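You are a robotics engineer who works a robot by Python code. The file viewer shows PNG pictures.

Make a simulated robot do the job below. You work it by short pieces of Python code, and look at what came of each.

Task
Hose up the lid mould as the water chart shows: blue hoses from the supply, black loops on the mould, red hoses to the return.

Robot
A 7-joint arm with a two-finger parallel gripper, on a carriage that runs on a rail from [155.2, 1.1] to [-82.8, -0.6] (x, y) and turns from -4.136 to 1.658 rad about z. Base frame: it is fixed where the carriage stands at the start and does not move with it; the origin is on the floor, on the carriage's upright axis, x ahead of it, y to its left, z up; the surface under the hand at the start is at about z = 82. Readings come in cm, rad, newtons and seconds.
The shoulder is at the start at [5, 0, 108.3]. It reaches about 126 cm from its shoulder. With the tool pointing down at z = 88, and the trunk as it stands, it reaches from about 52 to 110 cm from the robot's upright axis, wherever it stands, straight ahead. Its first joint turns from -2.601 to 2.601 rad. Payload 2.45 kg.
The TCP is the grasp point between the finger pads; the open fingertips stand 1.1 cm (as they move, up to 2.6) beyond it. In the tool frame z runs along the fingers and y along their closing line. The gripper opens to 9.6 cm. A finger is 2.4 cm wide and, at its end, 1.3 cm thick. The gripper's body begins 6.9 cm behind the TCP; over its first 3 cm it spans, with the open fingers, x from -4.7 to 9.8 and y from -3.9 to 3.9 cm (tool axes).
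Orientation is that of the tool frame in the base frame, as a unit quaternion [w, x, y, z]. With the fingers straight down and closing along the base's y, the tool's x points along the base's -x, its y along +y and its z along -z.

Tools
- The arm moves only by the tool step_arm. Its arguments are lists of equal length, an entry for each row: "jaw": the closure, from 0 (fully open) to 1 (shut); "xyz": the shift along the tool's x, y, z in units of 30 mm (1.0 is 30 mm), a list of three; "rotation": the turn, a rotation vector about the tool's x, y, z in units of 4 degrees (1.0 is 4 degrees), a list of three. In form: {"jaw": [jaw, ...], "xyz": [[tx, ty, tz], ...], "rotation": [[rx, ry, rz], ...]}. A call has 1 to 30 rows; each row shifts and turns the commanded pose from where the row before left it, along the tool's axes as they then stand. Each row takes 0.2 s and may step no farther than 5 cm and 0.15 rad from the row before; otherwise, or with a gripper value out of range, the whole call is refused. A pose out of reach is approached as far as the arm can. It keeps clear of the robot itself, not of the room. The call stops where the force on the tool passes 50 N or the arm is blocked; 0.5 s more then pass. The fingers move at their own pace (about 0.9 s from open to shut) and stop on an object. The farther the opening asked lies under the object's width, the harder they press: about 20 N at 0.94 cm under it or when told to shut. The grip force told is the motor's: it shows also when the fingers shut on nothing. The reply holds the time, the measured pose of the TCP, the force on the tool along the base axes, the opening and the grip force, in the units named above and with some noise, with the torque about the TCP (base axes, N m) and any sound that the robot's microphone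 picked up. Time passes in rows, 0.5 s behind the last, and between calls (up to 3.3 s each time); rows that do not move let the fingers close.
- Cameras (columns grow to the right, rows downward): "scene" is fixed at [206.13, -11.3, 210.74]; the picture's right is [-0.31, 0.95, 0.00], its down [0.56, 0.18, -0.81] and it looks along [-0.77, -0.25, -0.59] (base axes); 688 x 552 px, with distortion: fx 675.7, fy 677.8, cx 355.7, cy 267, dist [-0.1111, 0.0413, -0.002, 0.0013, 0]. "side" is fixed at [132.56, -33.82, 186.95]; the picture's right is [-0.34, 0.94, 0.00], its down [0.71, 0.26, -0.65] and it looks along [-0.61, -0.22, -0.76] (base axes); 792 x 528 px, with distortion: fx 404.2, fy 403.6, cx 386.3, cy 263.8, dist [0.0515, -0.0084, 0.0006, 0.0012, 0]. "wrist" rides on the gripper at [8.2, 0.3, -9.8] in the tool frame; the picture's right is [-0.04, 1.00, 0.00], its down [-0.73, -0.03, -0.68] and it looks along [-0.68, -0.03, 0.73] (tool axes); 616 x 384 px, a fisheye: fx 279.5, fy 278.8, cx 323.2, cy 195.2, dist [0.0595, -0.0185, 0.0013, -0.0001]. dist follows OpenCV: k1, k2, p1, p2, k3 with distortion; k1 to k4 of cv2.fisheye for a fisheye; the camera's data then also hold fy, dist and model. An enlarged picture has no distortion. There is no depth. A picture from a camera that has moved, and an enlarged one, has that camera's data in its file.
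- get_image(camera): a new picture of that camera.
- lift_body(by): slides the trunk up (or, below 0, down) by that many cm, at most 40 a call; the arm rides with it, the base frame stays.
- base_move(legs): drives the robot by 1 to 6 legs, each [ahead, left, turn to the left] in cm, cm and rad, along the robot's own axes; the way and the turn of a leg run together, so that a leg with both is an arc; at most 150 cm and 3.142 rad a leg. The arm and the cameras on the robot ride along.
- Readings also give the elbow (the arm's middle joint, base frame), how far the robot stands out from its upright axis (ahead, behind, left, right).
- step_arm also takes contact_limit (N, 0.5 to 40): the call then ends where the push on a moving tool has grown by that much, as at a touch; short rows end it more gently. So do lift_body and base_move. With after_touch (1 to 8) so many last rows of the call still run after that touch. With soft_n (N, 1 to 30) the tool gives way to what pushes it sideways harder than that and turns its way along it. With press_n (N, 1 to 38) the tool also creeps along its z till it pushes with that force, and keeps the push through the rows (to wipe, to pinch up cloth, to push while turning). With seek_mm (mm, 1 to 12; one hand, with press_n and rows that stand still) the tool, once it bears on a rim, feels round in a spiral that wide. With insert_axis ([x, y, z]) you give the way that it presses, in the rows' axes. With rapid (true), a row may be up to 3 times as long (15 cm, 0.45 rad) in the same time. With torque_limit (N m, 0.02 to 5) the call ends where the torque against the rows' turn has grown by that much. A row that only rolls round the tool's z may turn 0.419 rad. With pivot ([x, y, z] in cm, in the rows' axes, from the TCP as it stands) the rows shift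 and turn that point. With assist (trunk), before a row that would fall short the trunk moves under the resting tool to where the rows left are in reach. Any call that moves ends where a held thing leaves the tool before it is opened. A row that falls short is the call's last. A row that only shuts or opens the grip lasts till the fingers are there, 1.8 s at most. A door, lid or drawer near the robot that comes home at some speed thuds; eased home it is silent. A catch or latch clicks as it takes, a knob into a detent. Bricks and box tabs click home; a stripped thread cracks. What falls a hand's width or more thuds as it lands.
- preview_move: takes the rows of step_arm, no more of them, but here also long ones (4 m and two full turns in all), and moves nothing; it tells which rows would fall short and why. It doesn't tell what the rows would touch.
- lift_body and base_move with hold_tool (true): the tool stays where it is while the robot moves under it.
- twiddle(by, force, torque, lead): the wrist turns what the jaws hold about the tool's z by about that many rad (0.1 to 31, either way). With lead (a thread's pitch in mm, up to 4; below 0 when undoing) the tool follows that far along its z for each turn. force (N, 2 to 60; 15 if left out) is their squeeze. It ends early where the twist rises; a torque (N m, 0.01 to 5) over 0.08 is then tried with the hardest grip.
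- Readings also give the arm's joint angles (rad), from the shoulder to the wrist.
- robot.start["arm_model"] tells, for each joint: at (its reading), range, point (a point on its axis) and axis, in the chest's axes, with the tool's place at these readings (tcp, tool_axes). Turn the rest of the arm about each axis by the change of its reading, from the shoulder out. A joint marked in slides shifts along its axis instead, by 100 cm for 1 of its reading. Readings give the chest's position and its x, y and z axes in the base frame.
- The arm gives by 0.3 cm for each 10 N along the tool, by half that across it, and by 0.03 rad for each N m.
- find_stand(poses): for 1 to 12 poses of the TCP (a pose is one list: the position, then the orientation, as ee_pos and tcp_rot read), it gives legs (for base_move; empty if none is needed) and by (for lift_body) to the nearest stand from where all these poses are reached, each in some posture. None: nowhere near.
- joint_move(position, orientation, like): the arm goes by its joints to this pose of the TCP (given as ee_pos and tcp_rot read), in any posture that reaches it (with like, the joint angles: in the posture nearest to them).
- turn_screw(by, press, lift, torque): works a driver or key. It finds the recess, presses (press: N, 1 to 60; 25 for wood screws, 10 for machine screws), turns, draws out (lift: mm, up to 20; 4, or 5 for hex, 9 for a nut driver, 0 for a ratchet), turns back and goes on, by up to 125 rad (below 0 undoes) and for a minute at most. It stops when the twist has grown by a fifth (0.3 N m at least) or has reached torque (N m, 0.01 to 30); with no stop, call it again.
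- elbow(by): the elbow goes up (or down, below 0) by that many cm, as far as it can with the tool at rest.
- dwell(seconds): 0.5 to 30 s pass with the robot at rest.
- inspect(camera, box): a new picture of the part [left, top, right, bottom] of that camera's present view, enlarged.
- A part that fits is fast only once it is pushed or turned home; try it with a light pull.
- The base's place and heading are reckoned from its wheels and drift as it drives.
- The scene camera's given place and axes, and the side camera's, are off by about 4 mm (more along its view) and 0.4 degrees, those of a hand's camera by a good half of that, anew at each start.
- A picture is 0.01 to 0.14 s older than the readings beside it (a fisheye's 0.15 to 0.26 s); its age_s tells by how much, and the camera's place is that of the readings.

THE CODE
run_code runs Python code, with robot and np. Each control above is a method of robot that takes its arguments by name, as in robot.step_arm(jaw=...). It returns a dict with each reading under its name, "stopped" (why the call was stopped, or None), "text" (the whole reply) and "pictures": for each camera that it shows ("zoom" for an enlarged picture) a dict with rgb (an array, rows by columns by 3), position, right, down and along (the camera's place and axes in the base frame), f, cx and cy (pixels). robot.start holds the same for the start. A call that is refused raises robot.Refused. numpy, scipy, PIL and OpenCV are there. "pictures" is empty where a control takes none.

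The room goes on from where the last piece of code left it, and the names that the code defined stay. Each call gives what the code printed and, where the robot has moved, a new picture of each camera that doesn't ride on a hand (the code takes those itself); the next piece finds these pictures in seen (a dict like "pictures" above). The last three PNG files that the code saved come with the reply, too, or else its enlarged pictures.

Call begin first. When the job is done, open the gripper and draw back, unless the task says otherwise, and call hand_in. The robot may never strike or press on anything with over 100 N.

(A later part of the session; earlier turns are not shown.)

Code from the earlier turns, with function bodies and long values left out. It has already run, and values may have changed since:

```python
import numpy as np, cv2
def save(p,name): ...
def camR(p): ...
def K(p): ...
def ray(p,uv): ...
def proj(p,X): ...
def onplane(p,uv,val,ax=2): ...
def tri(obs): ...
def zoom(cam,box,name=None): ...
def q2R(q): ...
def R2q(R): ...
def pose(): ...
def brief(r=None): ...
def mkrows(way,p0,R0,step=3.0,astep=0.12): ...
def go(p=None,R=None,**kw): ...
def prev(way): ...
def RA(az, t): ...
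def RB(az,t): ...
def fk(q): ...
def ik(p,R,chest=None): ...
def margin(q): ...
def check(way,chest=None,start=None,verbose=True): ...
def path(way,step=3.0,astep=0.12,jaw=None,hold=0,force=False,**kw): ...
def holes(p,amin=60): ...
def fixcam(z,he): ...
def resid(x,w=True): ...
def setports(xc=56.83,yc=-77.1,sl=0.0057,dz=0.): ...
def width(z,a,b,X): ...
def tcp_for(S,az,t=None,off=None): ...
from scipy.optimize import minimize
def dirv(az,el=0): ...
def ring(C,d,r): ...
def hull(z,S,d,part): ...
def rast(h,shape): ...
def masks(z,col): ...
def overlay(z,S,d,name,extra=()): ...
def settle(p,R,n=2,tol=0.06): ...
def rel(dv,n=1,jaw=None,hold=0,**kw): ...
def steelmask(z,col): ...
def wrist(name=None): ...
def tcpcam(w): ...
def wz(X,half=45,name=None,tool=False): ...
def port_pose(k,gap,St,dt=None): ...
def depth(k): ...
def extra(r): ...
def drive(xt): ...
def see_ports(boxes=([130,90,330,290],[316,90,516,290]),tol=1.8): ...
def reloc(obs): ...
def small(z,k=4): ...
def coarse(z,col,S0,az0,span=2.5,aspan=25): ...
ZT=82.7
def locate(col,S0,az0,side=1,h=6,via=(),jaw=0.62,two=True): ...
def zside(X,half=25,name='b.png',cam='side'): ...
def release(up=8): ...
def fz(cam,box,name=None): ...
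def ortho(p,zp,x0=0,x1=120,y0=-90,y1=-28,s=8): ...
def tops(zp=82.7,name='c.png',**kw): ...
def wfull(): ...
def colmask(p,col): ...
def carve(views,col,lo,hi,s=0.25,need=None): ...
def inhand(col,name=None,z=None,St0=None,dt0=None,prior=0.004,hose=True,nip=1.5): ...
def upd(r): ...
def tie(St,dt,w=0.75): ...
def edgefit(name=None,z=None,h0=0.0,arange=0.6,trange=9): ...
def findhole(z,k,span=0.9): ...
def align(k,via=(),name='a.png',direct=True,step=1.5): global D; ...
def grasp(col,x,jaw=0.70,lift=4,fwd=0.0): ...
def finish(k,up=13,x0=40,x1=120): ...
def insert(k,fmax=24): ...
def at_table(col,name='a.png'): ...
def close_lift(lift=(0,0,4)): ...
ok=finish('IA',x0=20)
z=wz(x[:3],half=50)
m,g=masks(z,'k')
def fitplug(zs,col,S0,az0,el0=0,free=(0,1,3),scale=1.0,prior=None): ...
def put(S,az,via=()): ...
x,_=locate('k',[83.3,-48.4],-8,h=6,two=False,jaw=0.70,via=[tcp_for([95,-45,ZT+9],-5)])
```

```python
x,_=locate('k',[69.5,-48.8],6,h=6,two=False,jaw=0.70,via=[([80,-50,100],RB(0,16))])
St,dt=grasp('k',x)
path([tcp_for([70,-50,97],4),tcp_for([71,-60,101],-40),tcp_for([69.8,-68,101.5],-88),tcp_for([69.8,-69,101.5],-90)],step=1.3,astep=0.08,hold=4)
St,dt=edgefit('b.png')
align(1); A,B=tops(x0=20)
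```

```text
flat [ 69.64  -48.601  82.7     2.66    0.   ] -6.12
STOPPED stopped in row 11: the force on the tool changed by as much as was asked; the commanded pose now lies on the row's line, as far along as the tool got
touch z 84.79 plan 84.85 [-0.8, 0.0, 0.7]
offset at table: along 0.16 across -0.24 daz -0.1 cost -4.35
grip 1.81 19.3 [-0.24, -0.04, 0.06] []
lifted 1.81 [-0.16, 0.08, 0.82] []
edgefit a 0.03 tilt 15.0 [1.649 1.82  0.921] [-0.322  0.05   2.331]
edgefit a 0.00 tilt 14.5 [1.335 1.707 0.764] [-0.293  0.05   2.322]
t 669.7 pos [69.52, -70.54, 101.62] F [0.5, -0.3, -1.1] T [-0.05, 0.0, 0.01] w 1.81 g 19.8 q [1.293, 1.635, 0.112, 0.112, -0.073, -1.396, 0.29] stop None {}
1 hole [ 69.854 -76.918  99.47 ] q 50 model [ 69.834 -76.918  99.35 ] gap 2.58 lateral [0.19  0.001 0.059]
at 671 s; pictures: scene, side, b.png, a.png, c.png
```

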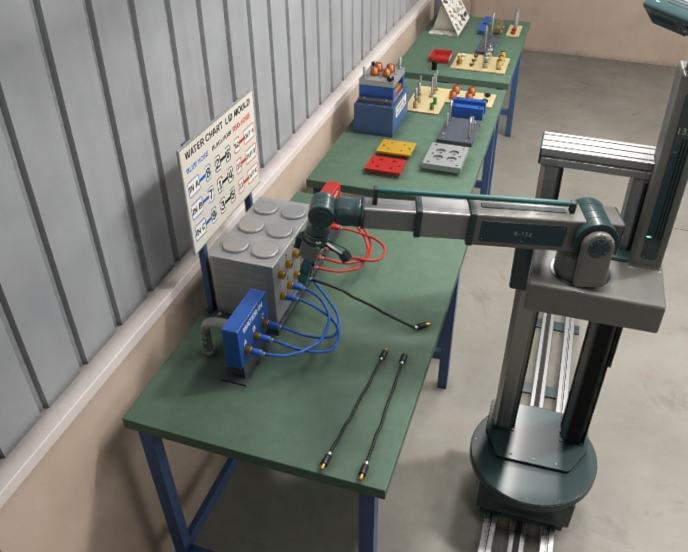

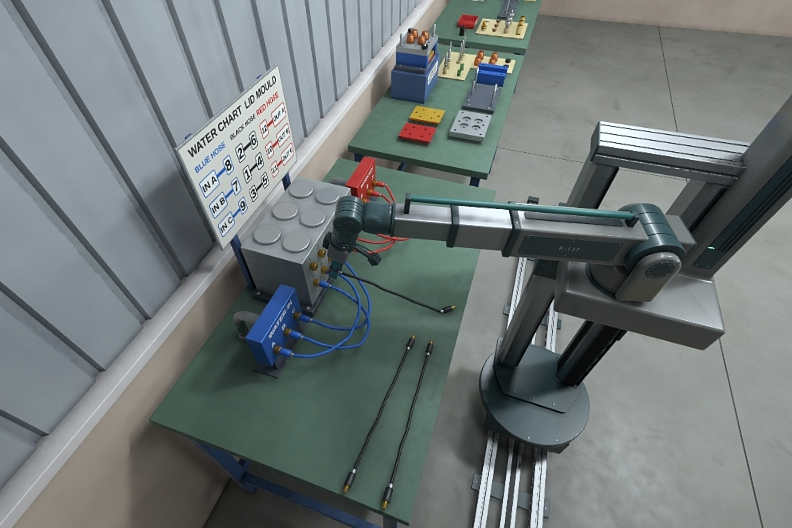

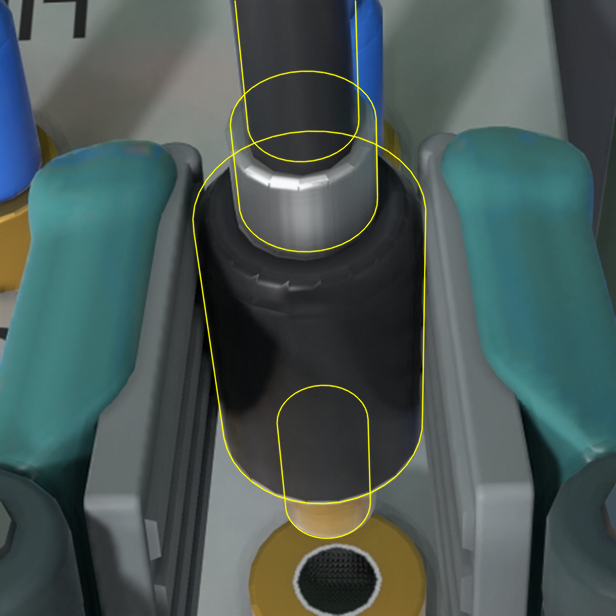

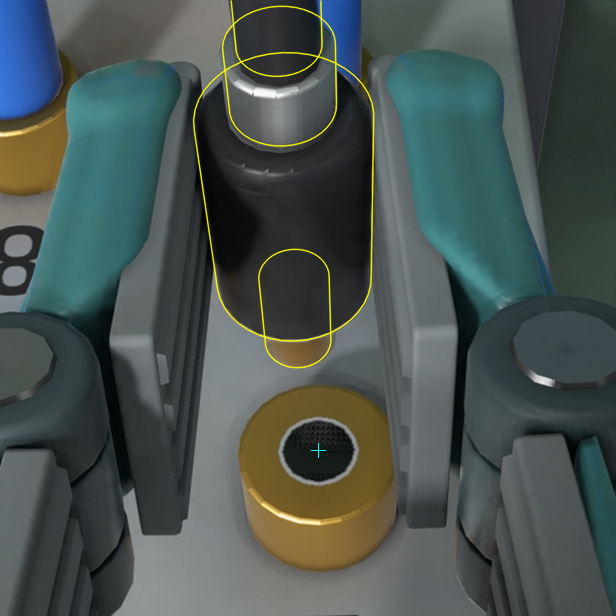

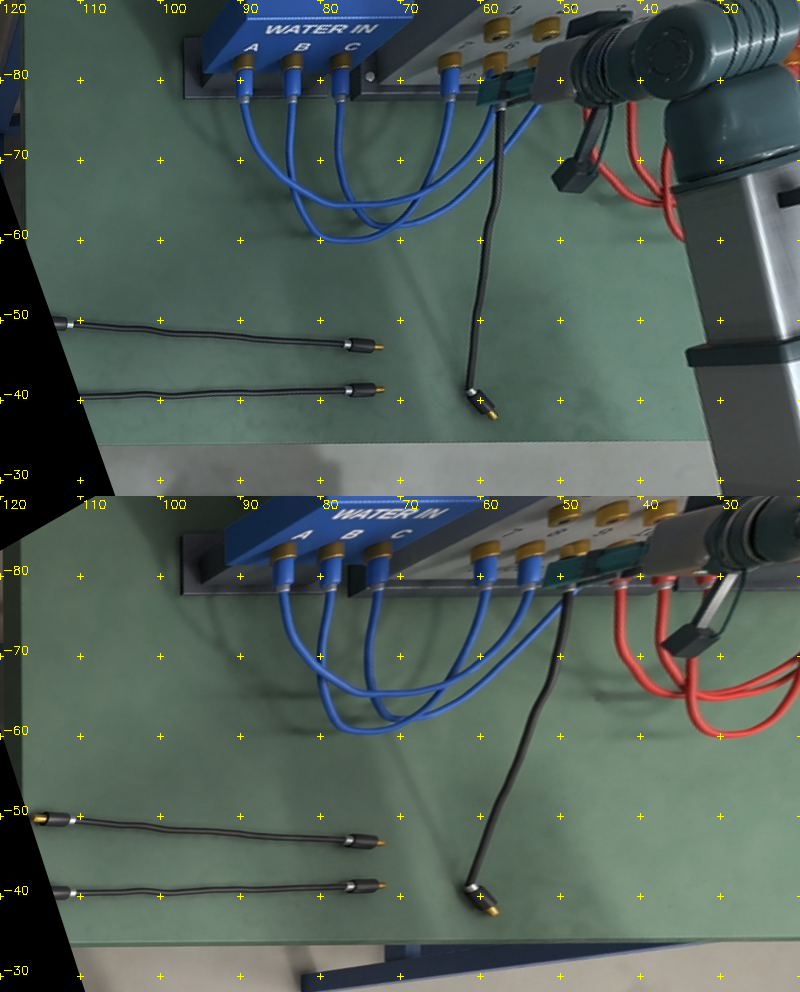

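```python
ok=finish(1,up=9,x0=20)
if ok:
    go([85,-64,113],hold=5); A,B=tops(x0=20); zside([62,-50,85],45,'a.png')
```

```text
STOPPED stopped in row 12: the force on the tool changed by as much as was asked; the commanded pose now lies on the row's line, as far along as the tool got
first stop (0.45, array([ 0.02,  0.  , -0.04])) [-1.4, 0.4, -0.5]
0.44 [-2.34, 3.68, -0.54]  | 0.73 [-2.02, 4.67, -0.78]  | 0.81 [-1.14, 4.71, -0.56]  | 0.84 [-0.94, 7.27, -0.55]  | 0.94 [-1.15, 9.43, -0.95]  | 1.01 [-0.59, 12.08, -0.77]  | 1.02 [-0.83, 14.52, -1.2]  | 1.07 [-0.93, 16.54, -1.0]  | 1.44 [-0.13, 12.8, -1.34] ['heard: snap'] | 1.45 [-1.43, 15.72, -1.53]  | 
pull 4.3 N depth 1.57 was 1.45 [] HOLDS
t 688.7 pos [69.75, -69.26, 110.54] F [-0.3, -0.8, 1.1] T [0.01, 0.01, 0.01] w 2.89 g 0.1 q [1.285, 1.768, 0.112, 0.112, -0.077, -1.529, 0.291] stop None {}
at 691 s; pictures: scene, side, b.png, c.png, a.png
```

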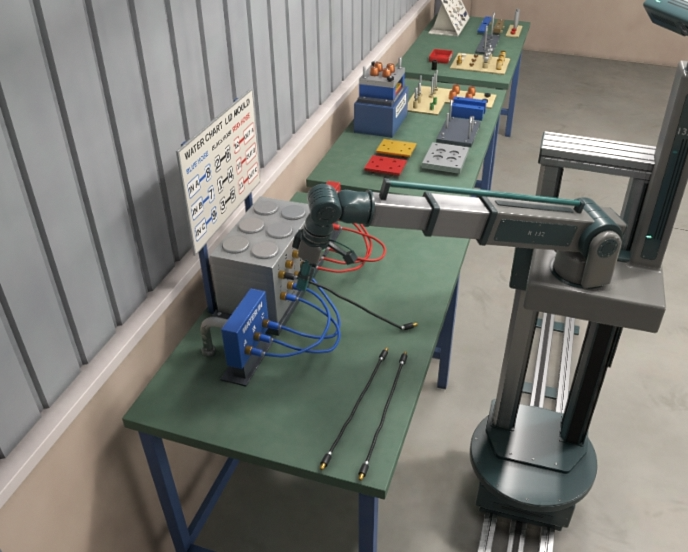

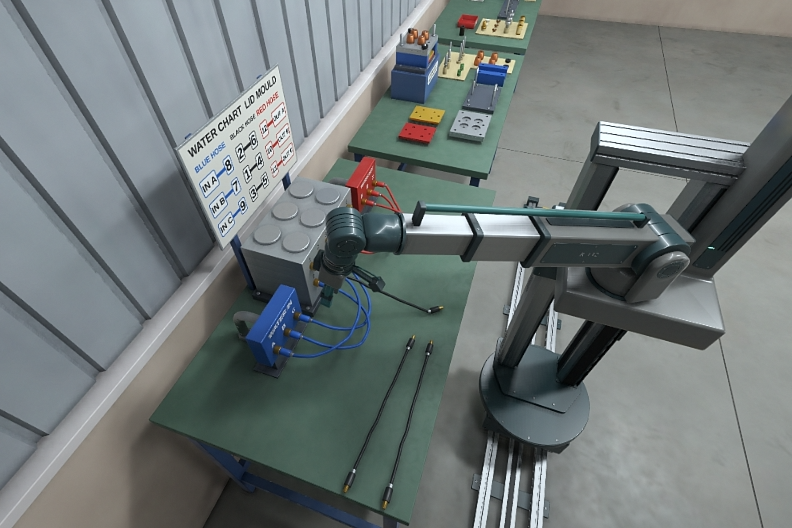

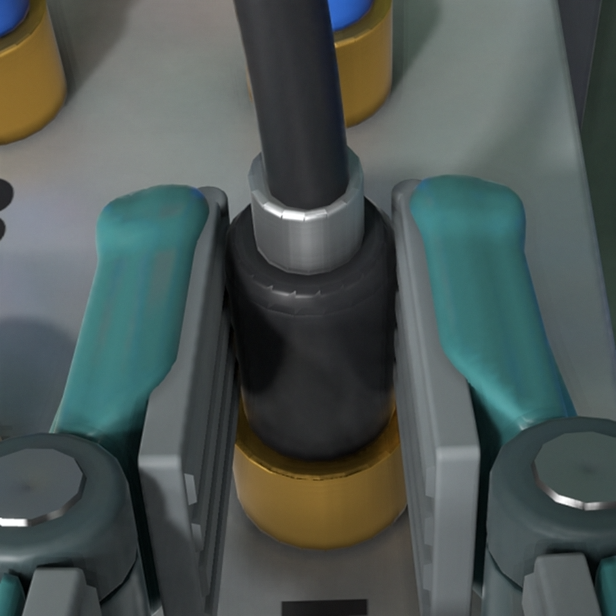

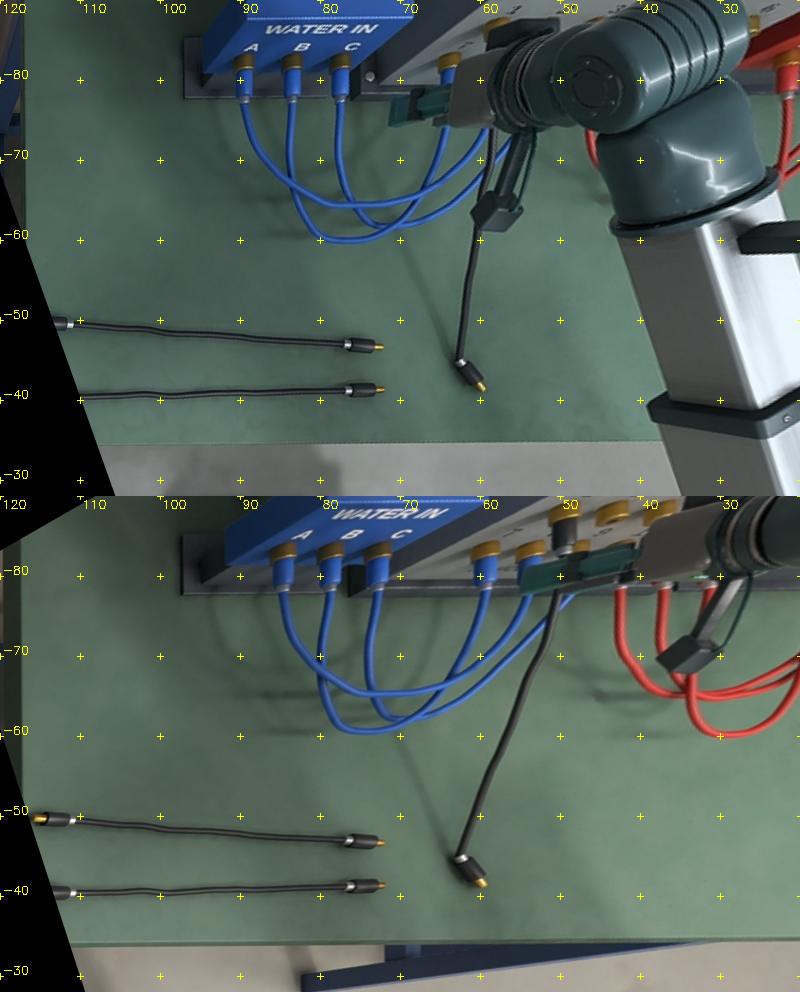

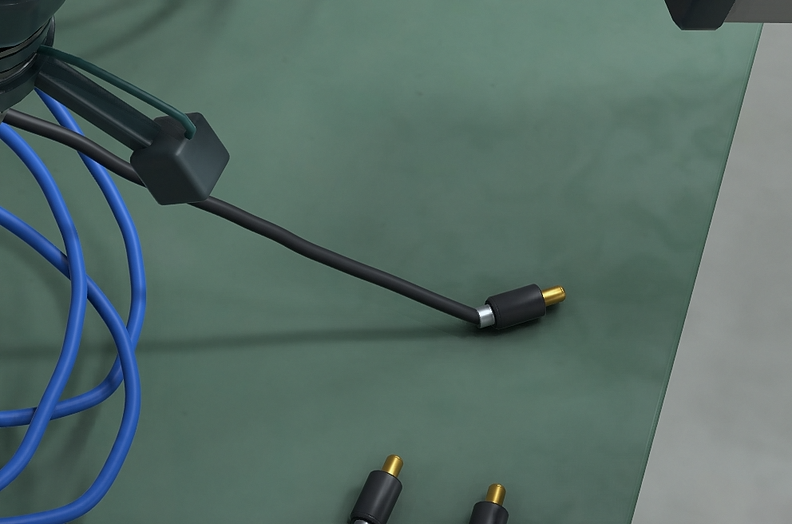

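```python
def look2(col,S0,az0,daz=42,h=6,via=(),jaw=0.68):
    S0=np.array([S0[0],S0[1],ZT]); zs=[]
    p,R=tcp_for(S0+[0,0,h+0.5],az0+daz); p=p-dirv(az0+daz)*1.5
    path(list(via)+[(p,R)],jaw=jaw,hold=4); brief()
    z=wz(S0,half=55); S0,az0=coarse(z,col,S0,az0,span=1.5); x,_=fitplug([z],col,S0,az0); S0,az0=x[:3],x[3]; zs.append(z)
    p,R=tcp_for(S0+[0,0,h],az0); path([(p,R)],hold=4); brief()
    z=wz(S0,half=50); zs.append(z)
    x,c=fitplug([z],col,S0,az0); print('flat',x,'%.2f'%c)
    x5,c=fitplug(zs,col,x[:3],x[3],free=(0,1,2,3,4),prior=0.003); print('free',x5,'%.2f'%c)
    for z_ in zs: print('single view with tilt',fitplug([z_],col,x5[:3],x5[3],x5[4],free=(0,1,3,4))[0])
    save(np.hstack([overlay(z_,x5[:3],dirv(x5[3],x5[4]),None) for z_ in zs]),'a.png'); return x,x5
x,x5=look2('k',[61.3,-43.3],-230,via=[([75,-55,110],RB(-140,16)),([66,-47,102],RB(-185,16))])
```

```text
t 695.7 pos [63.67, -43.51, 91.52] F [-0.3, 0.4, -0.3] T [-0.04, 0.02, 0.03] w 3.1 g 0.1 q [1.173, 1.45, 0.016, 0.016, -0.239, -1.597, 2.129] stop None {}
t 698.0 pos [61.34, -44.28, 90.69] F [-0.6, -0.4, -0.1] T [0.01, 0.02, -0.04] w 3.1 g 0.0 q [1.29, 1.443, 0.03, 0.03, -0.099, -1.703, 2.786] stop None {}
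flat [  61.274  -43.172   82.7   -228.013    0.   ] -5.72
free [  61.485  -43.533   83.211 -229.231   -2.253] -10.19
single view with tilt [  61.366  -43.57    83.211 -232.695   -1.404]
single view with tilt [  61.584  -43.551   83.211 -226.812    0.517]
at 698 s; pictures: scene, side, a.png
```

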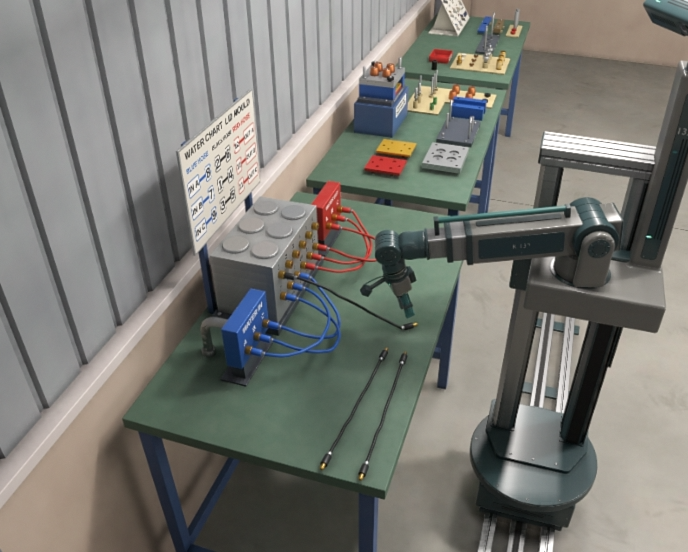

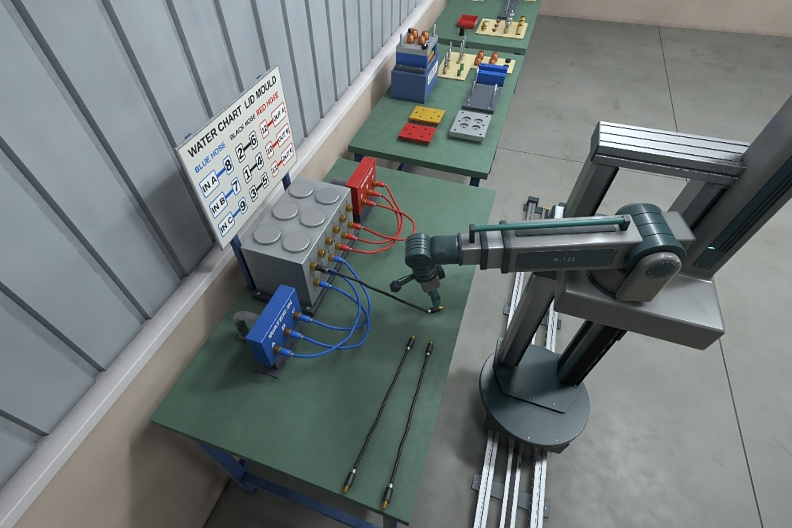

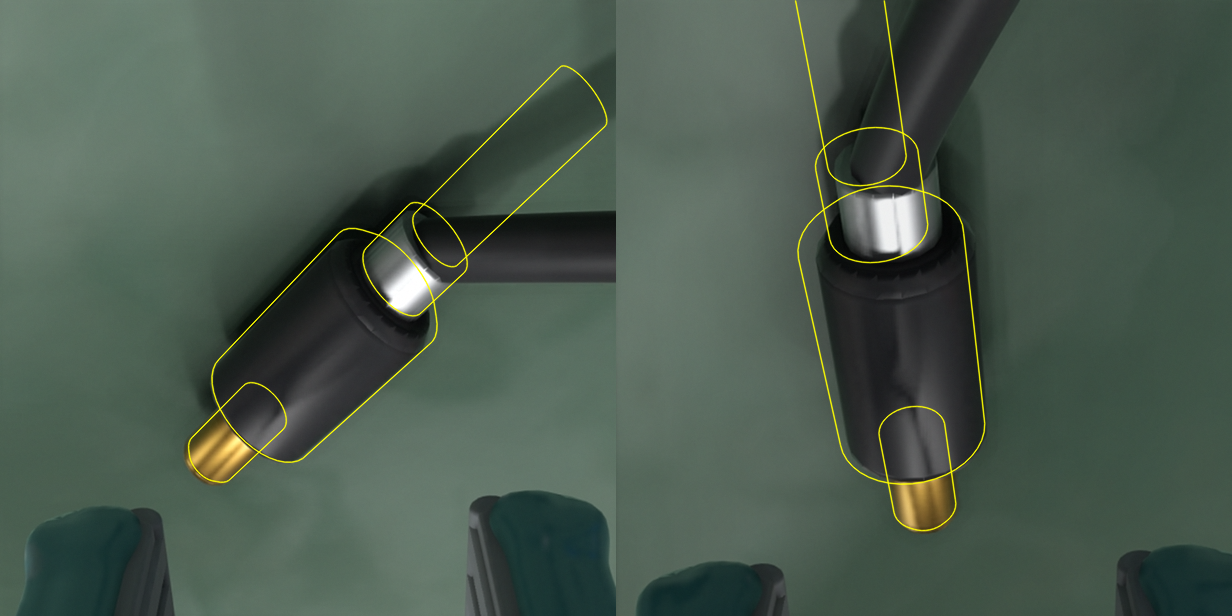

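```python
_masks=masks
def masks(z,col):
    m,g=_masks(z,col)
    if col=='k':
        im=cv2.GaussianBlur(z['rgb'],(0,0),1.5).astype(float); R,G,B=im[...,0],im[...,1],im[...,2]
        m=(G<(R+B)/2*1.045+1.0)&(np.maximum(np.maximum(R,G),B)<150)&~g
    return m,g
def descend(x,jaw=0.70):
    p,R=tcp_for(np.array(x[:3]),x[3]); go(p+[0,0,3],R,jaw=jaw,hold=1); go(p+[0,0,1.0],R,step=1,hold=2)
    r=rel([0,0,-1.6],n=12,contact_limit=3); zt=pose()[0][2]; print('touch z',zt,'plan',p[2].round(2),r['contact_force'])
    if zt>85.2: raise RuntimeError('touched high')
    rel([0,0,0.2],hold=3)
z=wz(x[:3],half=50); x,c=fitplug([z],'k',x[:3],-231); print(x,c); overlay(z,x[:3],dirv(x[3]),'b.png')
descend(x); e,d=at_table('k'); zside(x[:3]+[3,-5,5],40,'c.png');
```

```text
[  61.149  -43.279   82.7   -232.088    0.   ] -4.8130353991828345
STOPPED stopped in row 12: the force on the tool changed by as much as was asked; the commanded pose now lies on the row's line, as far along as the tool got
touch z 84.84 plan 84.85 [0.0, 0.1, 0.4]
offset: along 0.05 across -0.05 daz -0.5 cost -2.48
at 704 s; pictures: scene, side, b.png, a.png, c.png
```

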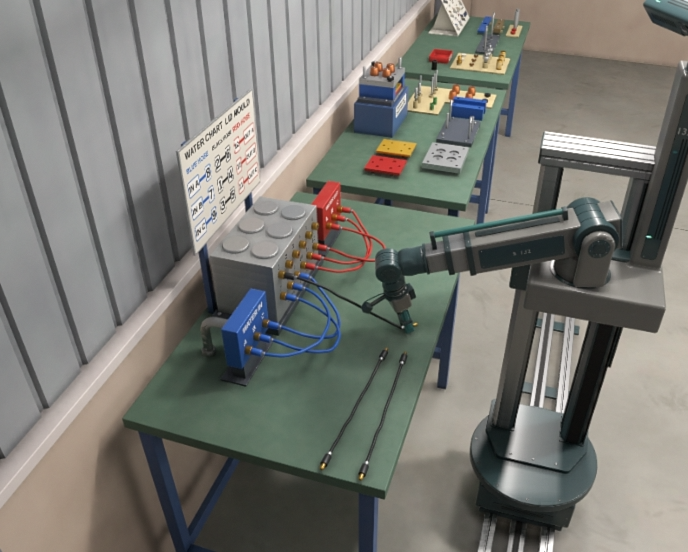

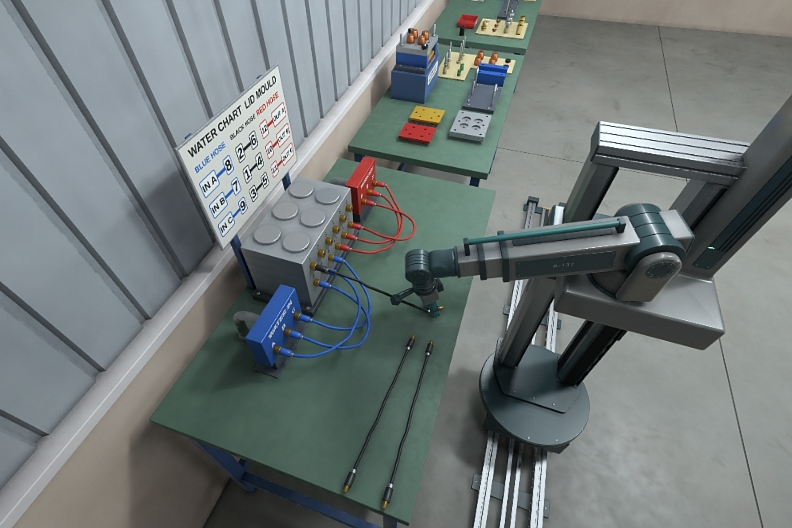

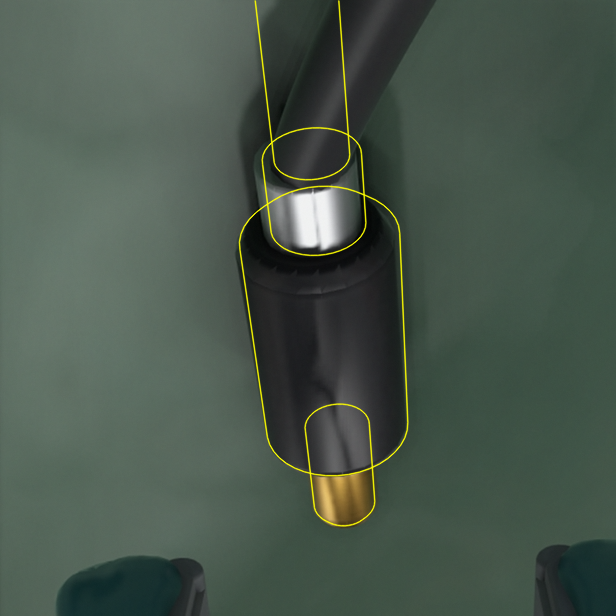

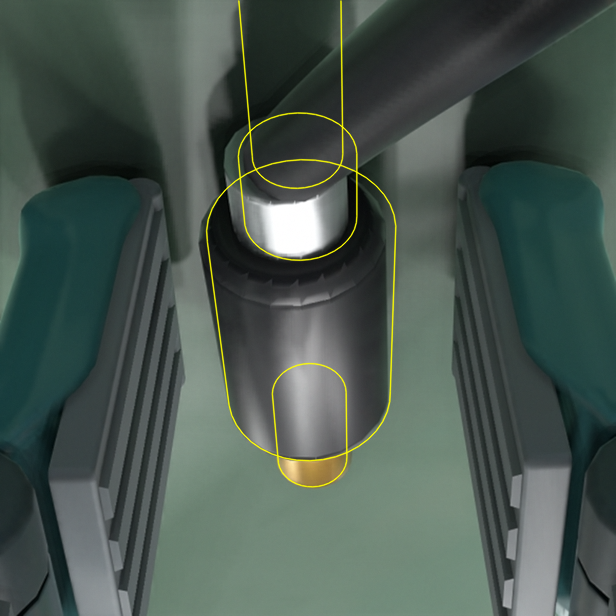

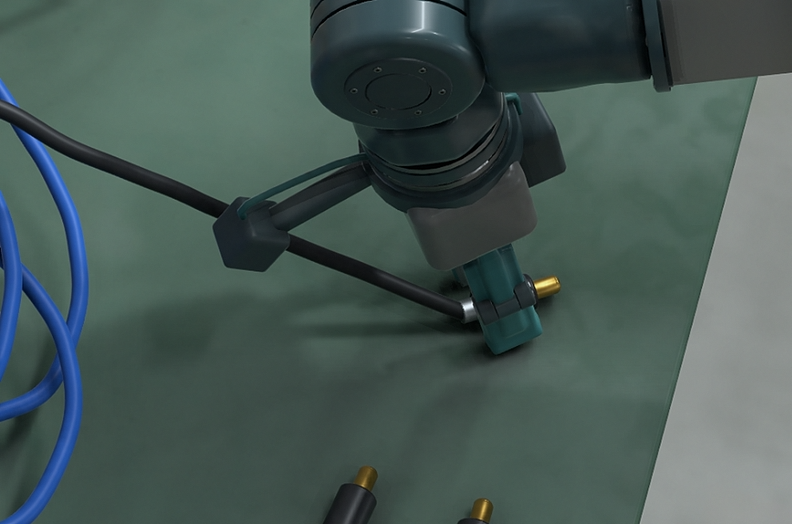

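```python
St,dt=close_lift((0,-0.5,4))
path([tcp_for([58,-47,95],-220),tcp_for([52,-54,100],-180),tcp_for([50.5,-62,101.5],-135),tcp_for([54,-69,101.5],-92)],step=1.3,astep=0.08,hold=4)
St,dt=edgefit('b.png')
align(4); zside([60,-65,95],45,'c.png');
```

```text
grip 1.76 20.1 [-0.17, -0.05, -0.08] []
lifted 1.76 [-0.18, 0.34, -0.29] []
edgefit a 0.09 tilt 15.0 [1.696 1.993 1.78 ] [-0.38   0.05   2.347]
edgefit a 0.12 tilt 15.5 [1.419 1.832 1.003] [-0.408  0.05   2.355]
t 717.5 pos [54.04, -70.82, 101.43] F [0.6, 0.4, 0.3] T [-0.01, 0.01, -0.01] w 1.76 g 19.8 q [1.524, 1.634, 0.096, 0.096, -0.009, -1.354, 0.045] stop None {}
4 hole [ 54.384 -77.026  99.42 ] q 50 model [ 54.234 -77.026  99.35 ] gap 2.27 lateral [-0.008 -0.     0.18 ]
at 718 s; pictures: scene, side, b.png, a.png, c.png
```

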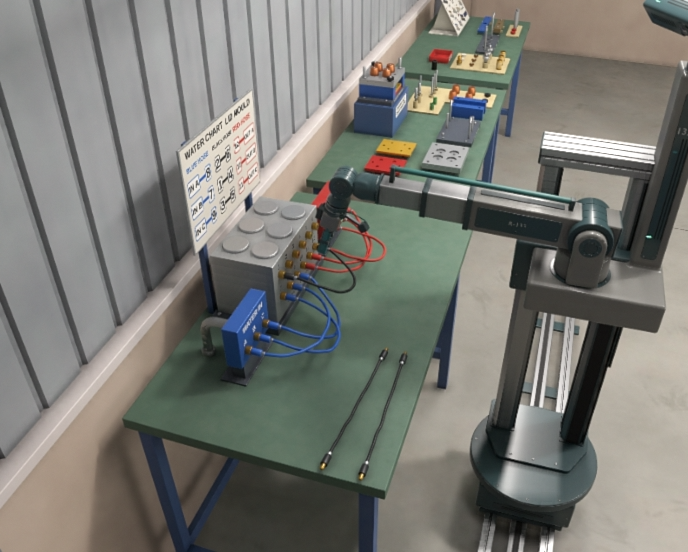

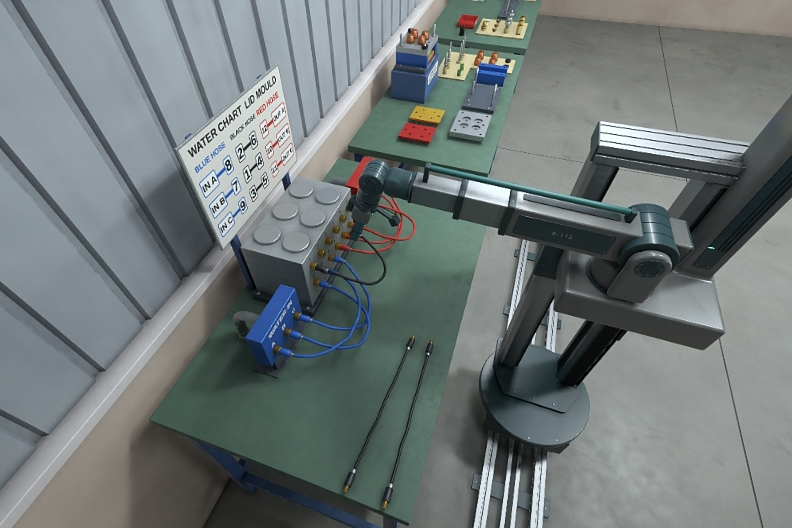

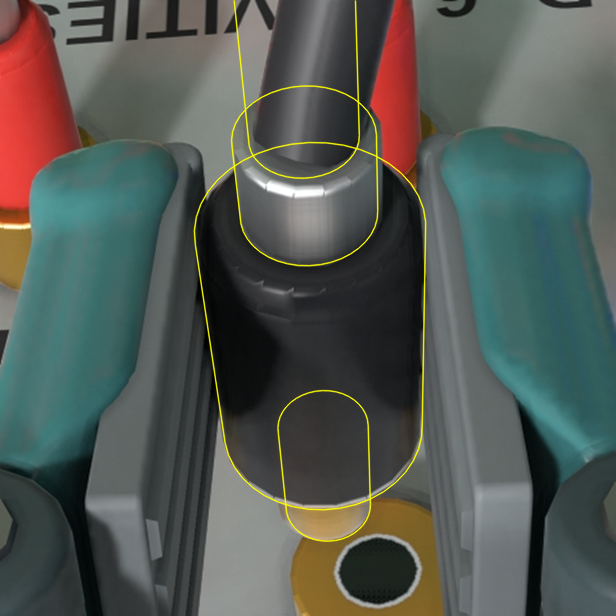

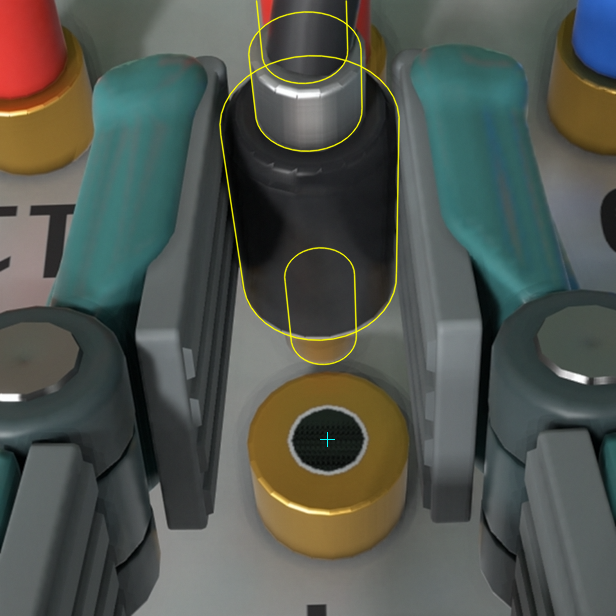

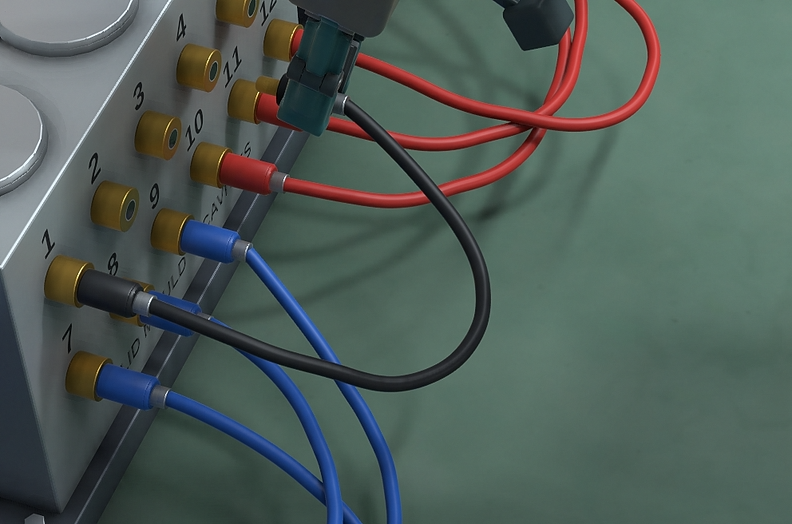

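```python
ok=finish(4,up=9,x0=20)
```

```text
first stop (0.46, array([-0.02, -0.  , -0.05])) [0.5, 3.5, -2.2]
0.5 [0.82, 5.62, -2.33]  | 0.8 [1.1, 4.36, -1.17]  | 0.85 [0.48, 5.83, -0.33]  | 0.92 [0.86, 9.15, -0.41]  | 1.05 [0.97, 11.23, -1.06]  | 1.01 [0.41, 13.55, -1.59]  | 1.05 [-0.46, 15.86, -1.37]  | 1.5 [0.53, 12.76, 0.25] ['heard: snap'] | 1.5 [0.49, 14.68, -1.4]  | 1.51 [0.3, 18.44, -1.2]  | 
pull 4.8 N depth 1.51 was 1.51 [] HOLDS
t 734.9 pos [54.24, -69.23, 110.38] F [-0.4, -1.2, 0.7] T [-0.02, 0.0, 0.0] w 2.88 g 0.1 q [1.522, 1.773, 0.094, 0.094, -0.01, -1.492, 0.045] stop None {}
at 735 s; pictures: scene, side, b.png, c.png
```

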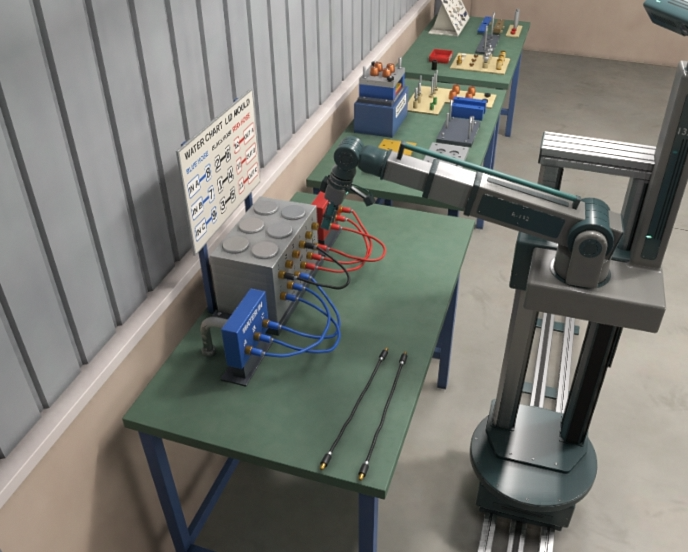

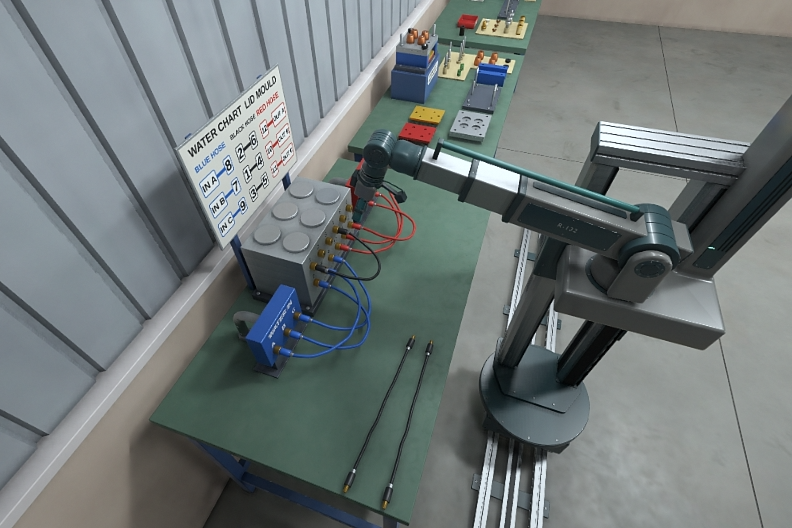

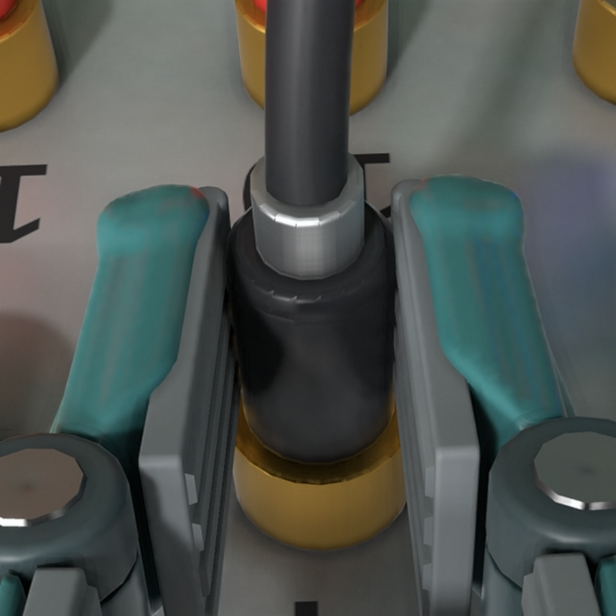

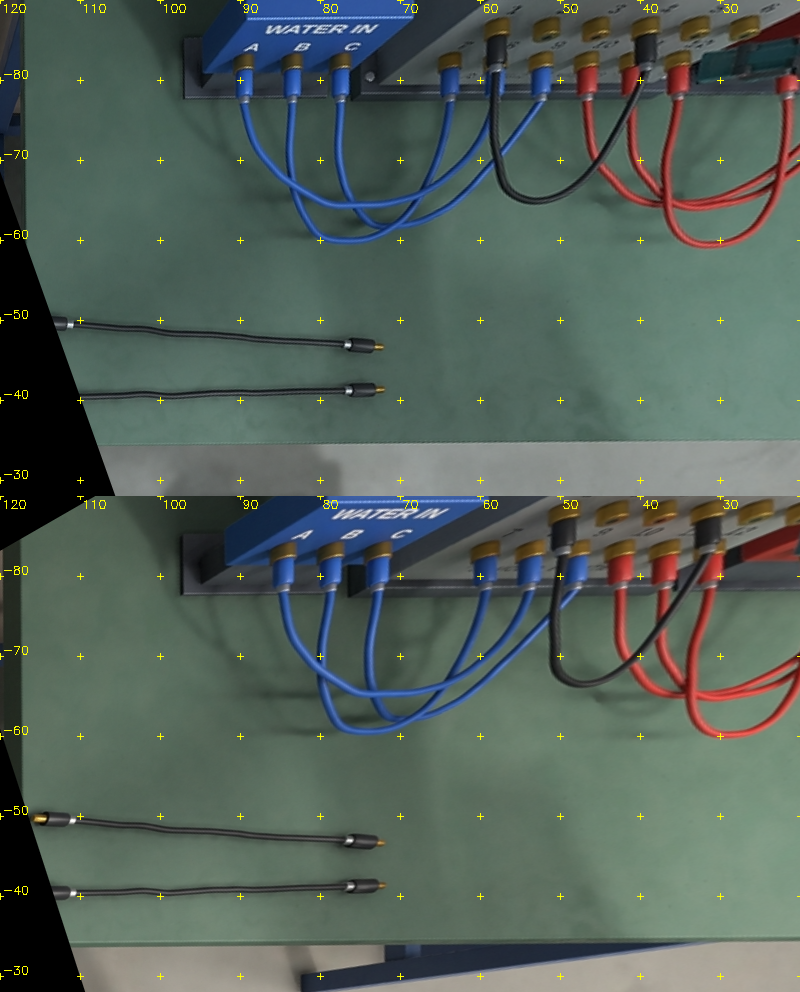

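```python
go([54,-66,112]); drive(22)
obs=[]
for p,R in [([46,-66,107],RB(-90,18)),([61,-66,108],RB(-90,18))]:
    go(p,R,hold=4); obs.append(see_ports())
reloc(obs)
x,_=locate('k',[74.8,-46.8],-184,h=6,two=False,jaw=0.70,via=[([70,-52,108],RB(-135,16)),([75,-47,100],RB(-180,16))])
St,dt=grasp('k',x)
path([tcp_for([70,-49,95],-182),tcp_for([60,-52,100],-170),tcp_for([50,-58,103],-145),tcp_for([49,-65,103],-110),tcp_for([49,-69,101.5],-90)],step=1.3,astep=0.08,hold=4)
St,dt=edgefit('b.png')
align(5); A,B=tops(x0=20)
```

```text
[22.17, -0.03, 0.005] [22.13, 0.14, 118.2] None []
ports [[2, 3], [3, 5, 6]] pm [ 56.91  -77.158   0.006   0.003] was [ 56.834 -77.008   0.007  -0.   ] rms 0.29
flat [  74.75   -46.78    82.7   -184.882    0.   ] -5.07
STOPPED stopped in row 10: the force on the tool changed by as much as was asked; the commanded pose now lies on the row's line, as far along as the tool got
touch z 84.85 plan 84.85 [0.3, 0.6, 0.8]
offset at table: along 0.05 across 0.02 daz 0.5 cost -2.27
grip 1.77 19.5 [0.09, -0.09, -0.11] []
lifted 1.77 [-0.05, -0.02, 0.19] []
edgefit a -0.12 tilt 15.0 [1.664 1.933 1.257] [-0.178  0.05   2.289]
edgefit a -0.12 tilt 14.5 [1.434 1.898 0.716] [-0.178  0.05   2.289]
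t 766.2 pos [48.98, -71.11, 101.53] F [0.1, -0.1, -1.3] T [-0.01, 0.01, 0.0] w 1.77 g 19.9 q [1.257, 1.634, 0.119, 0.119, -0.077, -1.396, 0.325] stop None {}
5 hole [ 49.05  -77.206  99.143] q 50 model [ 49.11  -77.206  99.353] gap 2.53 lateral [-0.088 -0.001 -0.089]
at 766 s; pictures: scene, side, b.png, a.png, c.png
```

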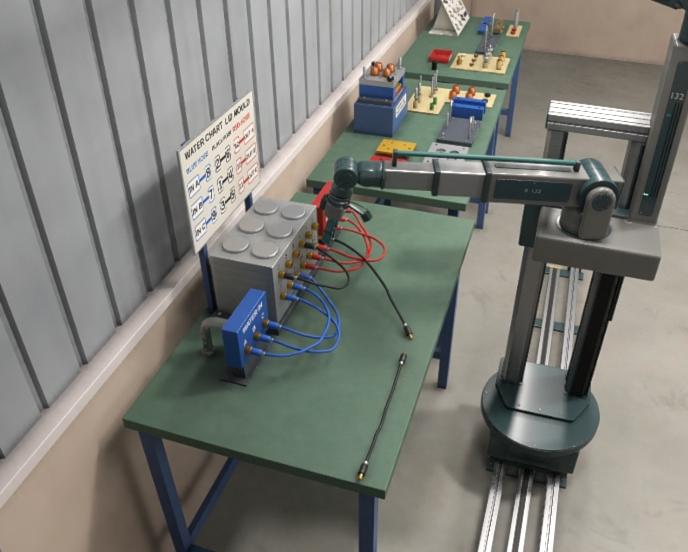

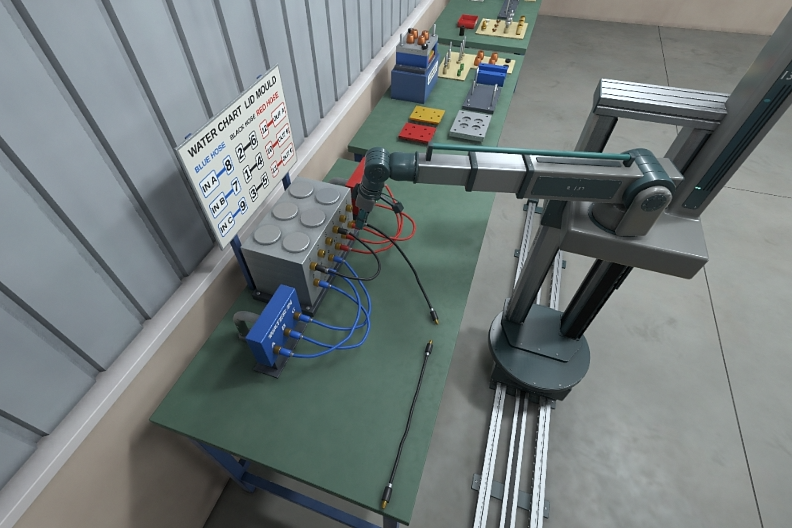

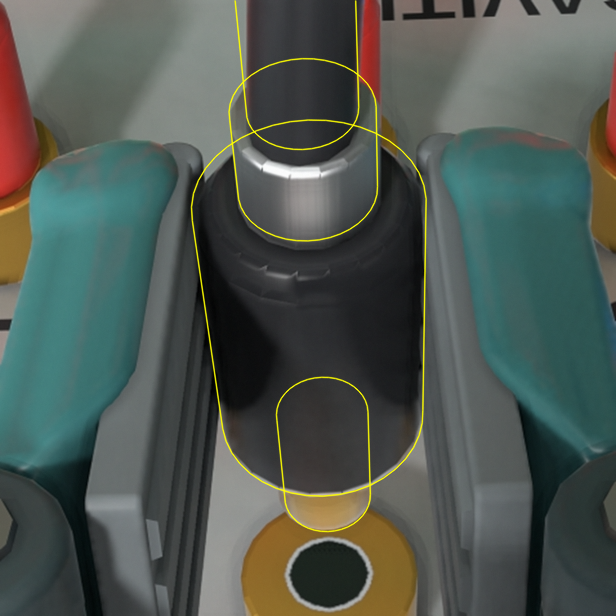

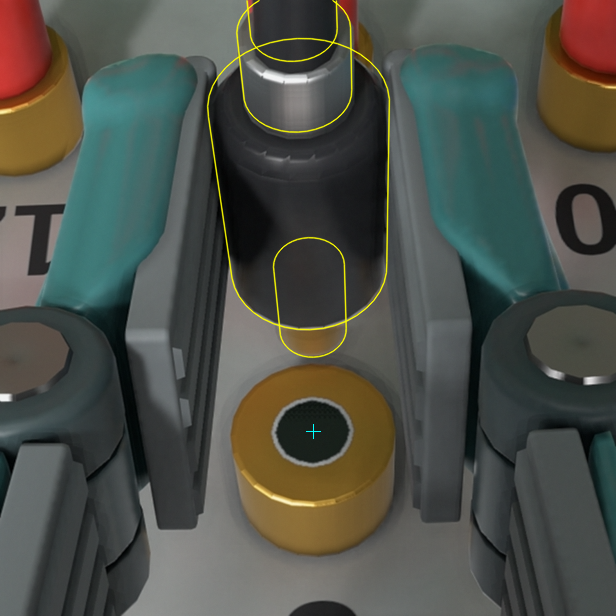

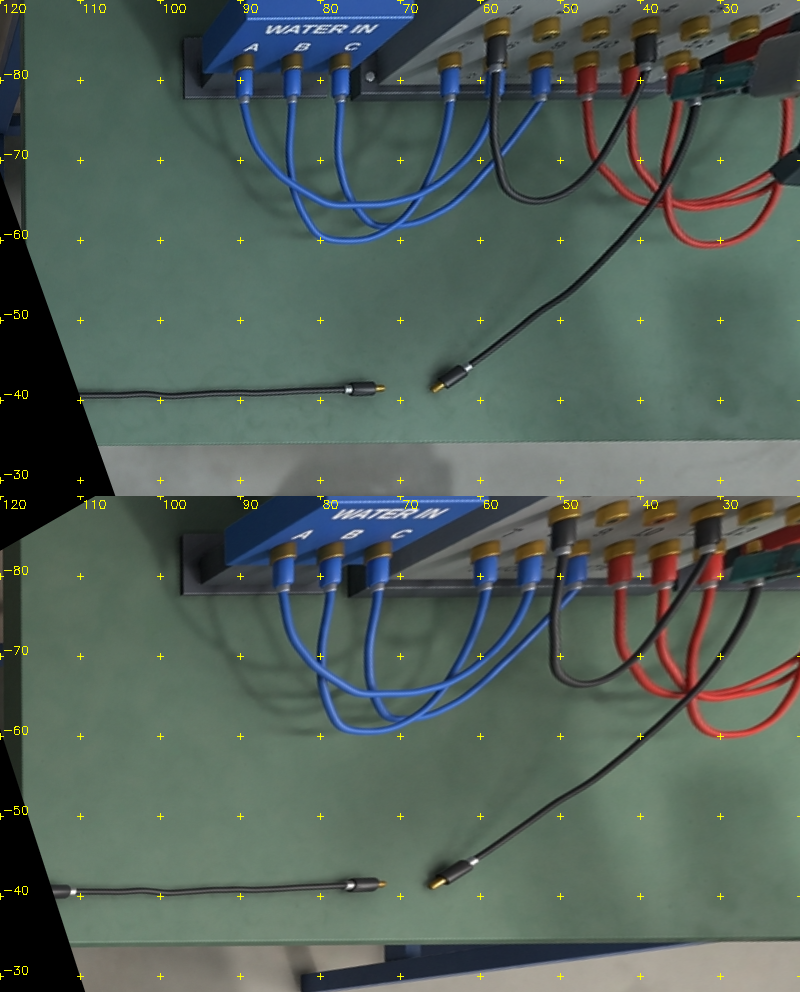

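```python
ok=finish(5,up=9,x0=20)
```

```text
STOPPED stopped in row 8: the force on the tool changed by as much as was asked; the commanded pose now lies on the row's line, as far along as the tool got
first stop (-0.08, array([-0.14, -0.  , -0.23])) [1.1, 0.3, -0.3]
NOT ENTERED
at 771 s; pictures: scene, side, b.png, c.png
```

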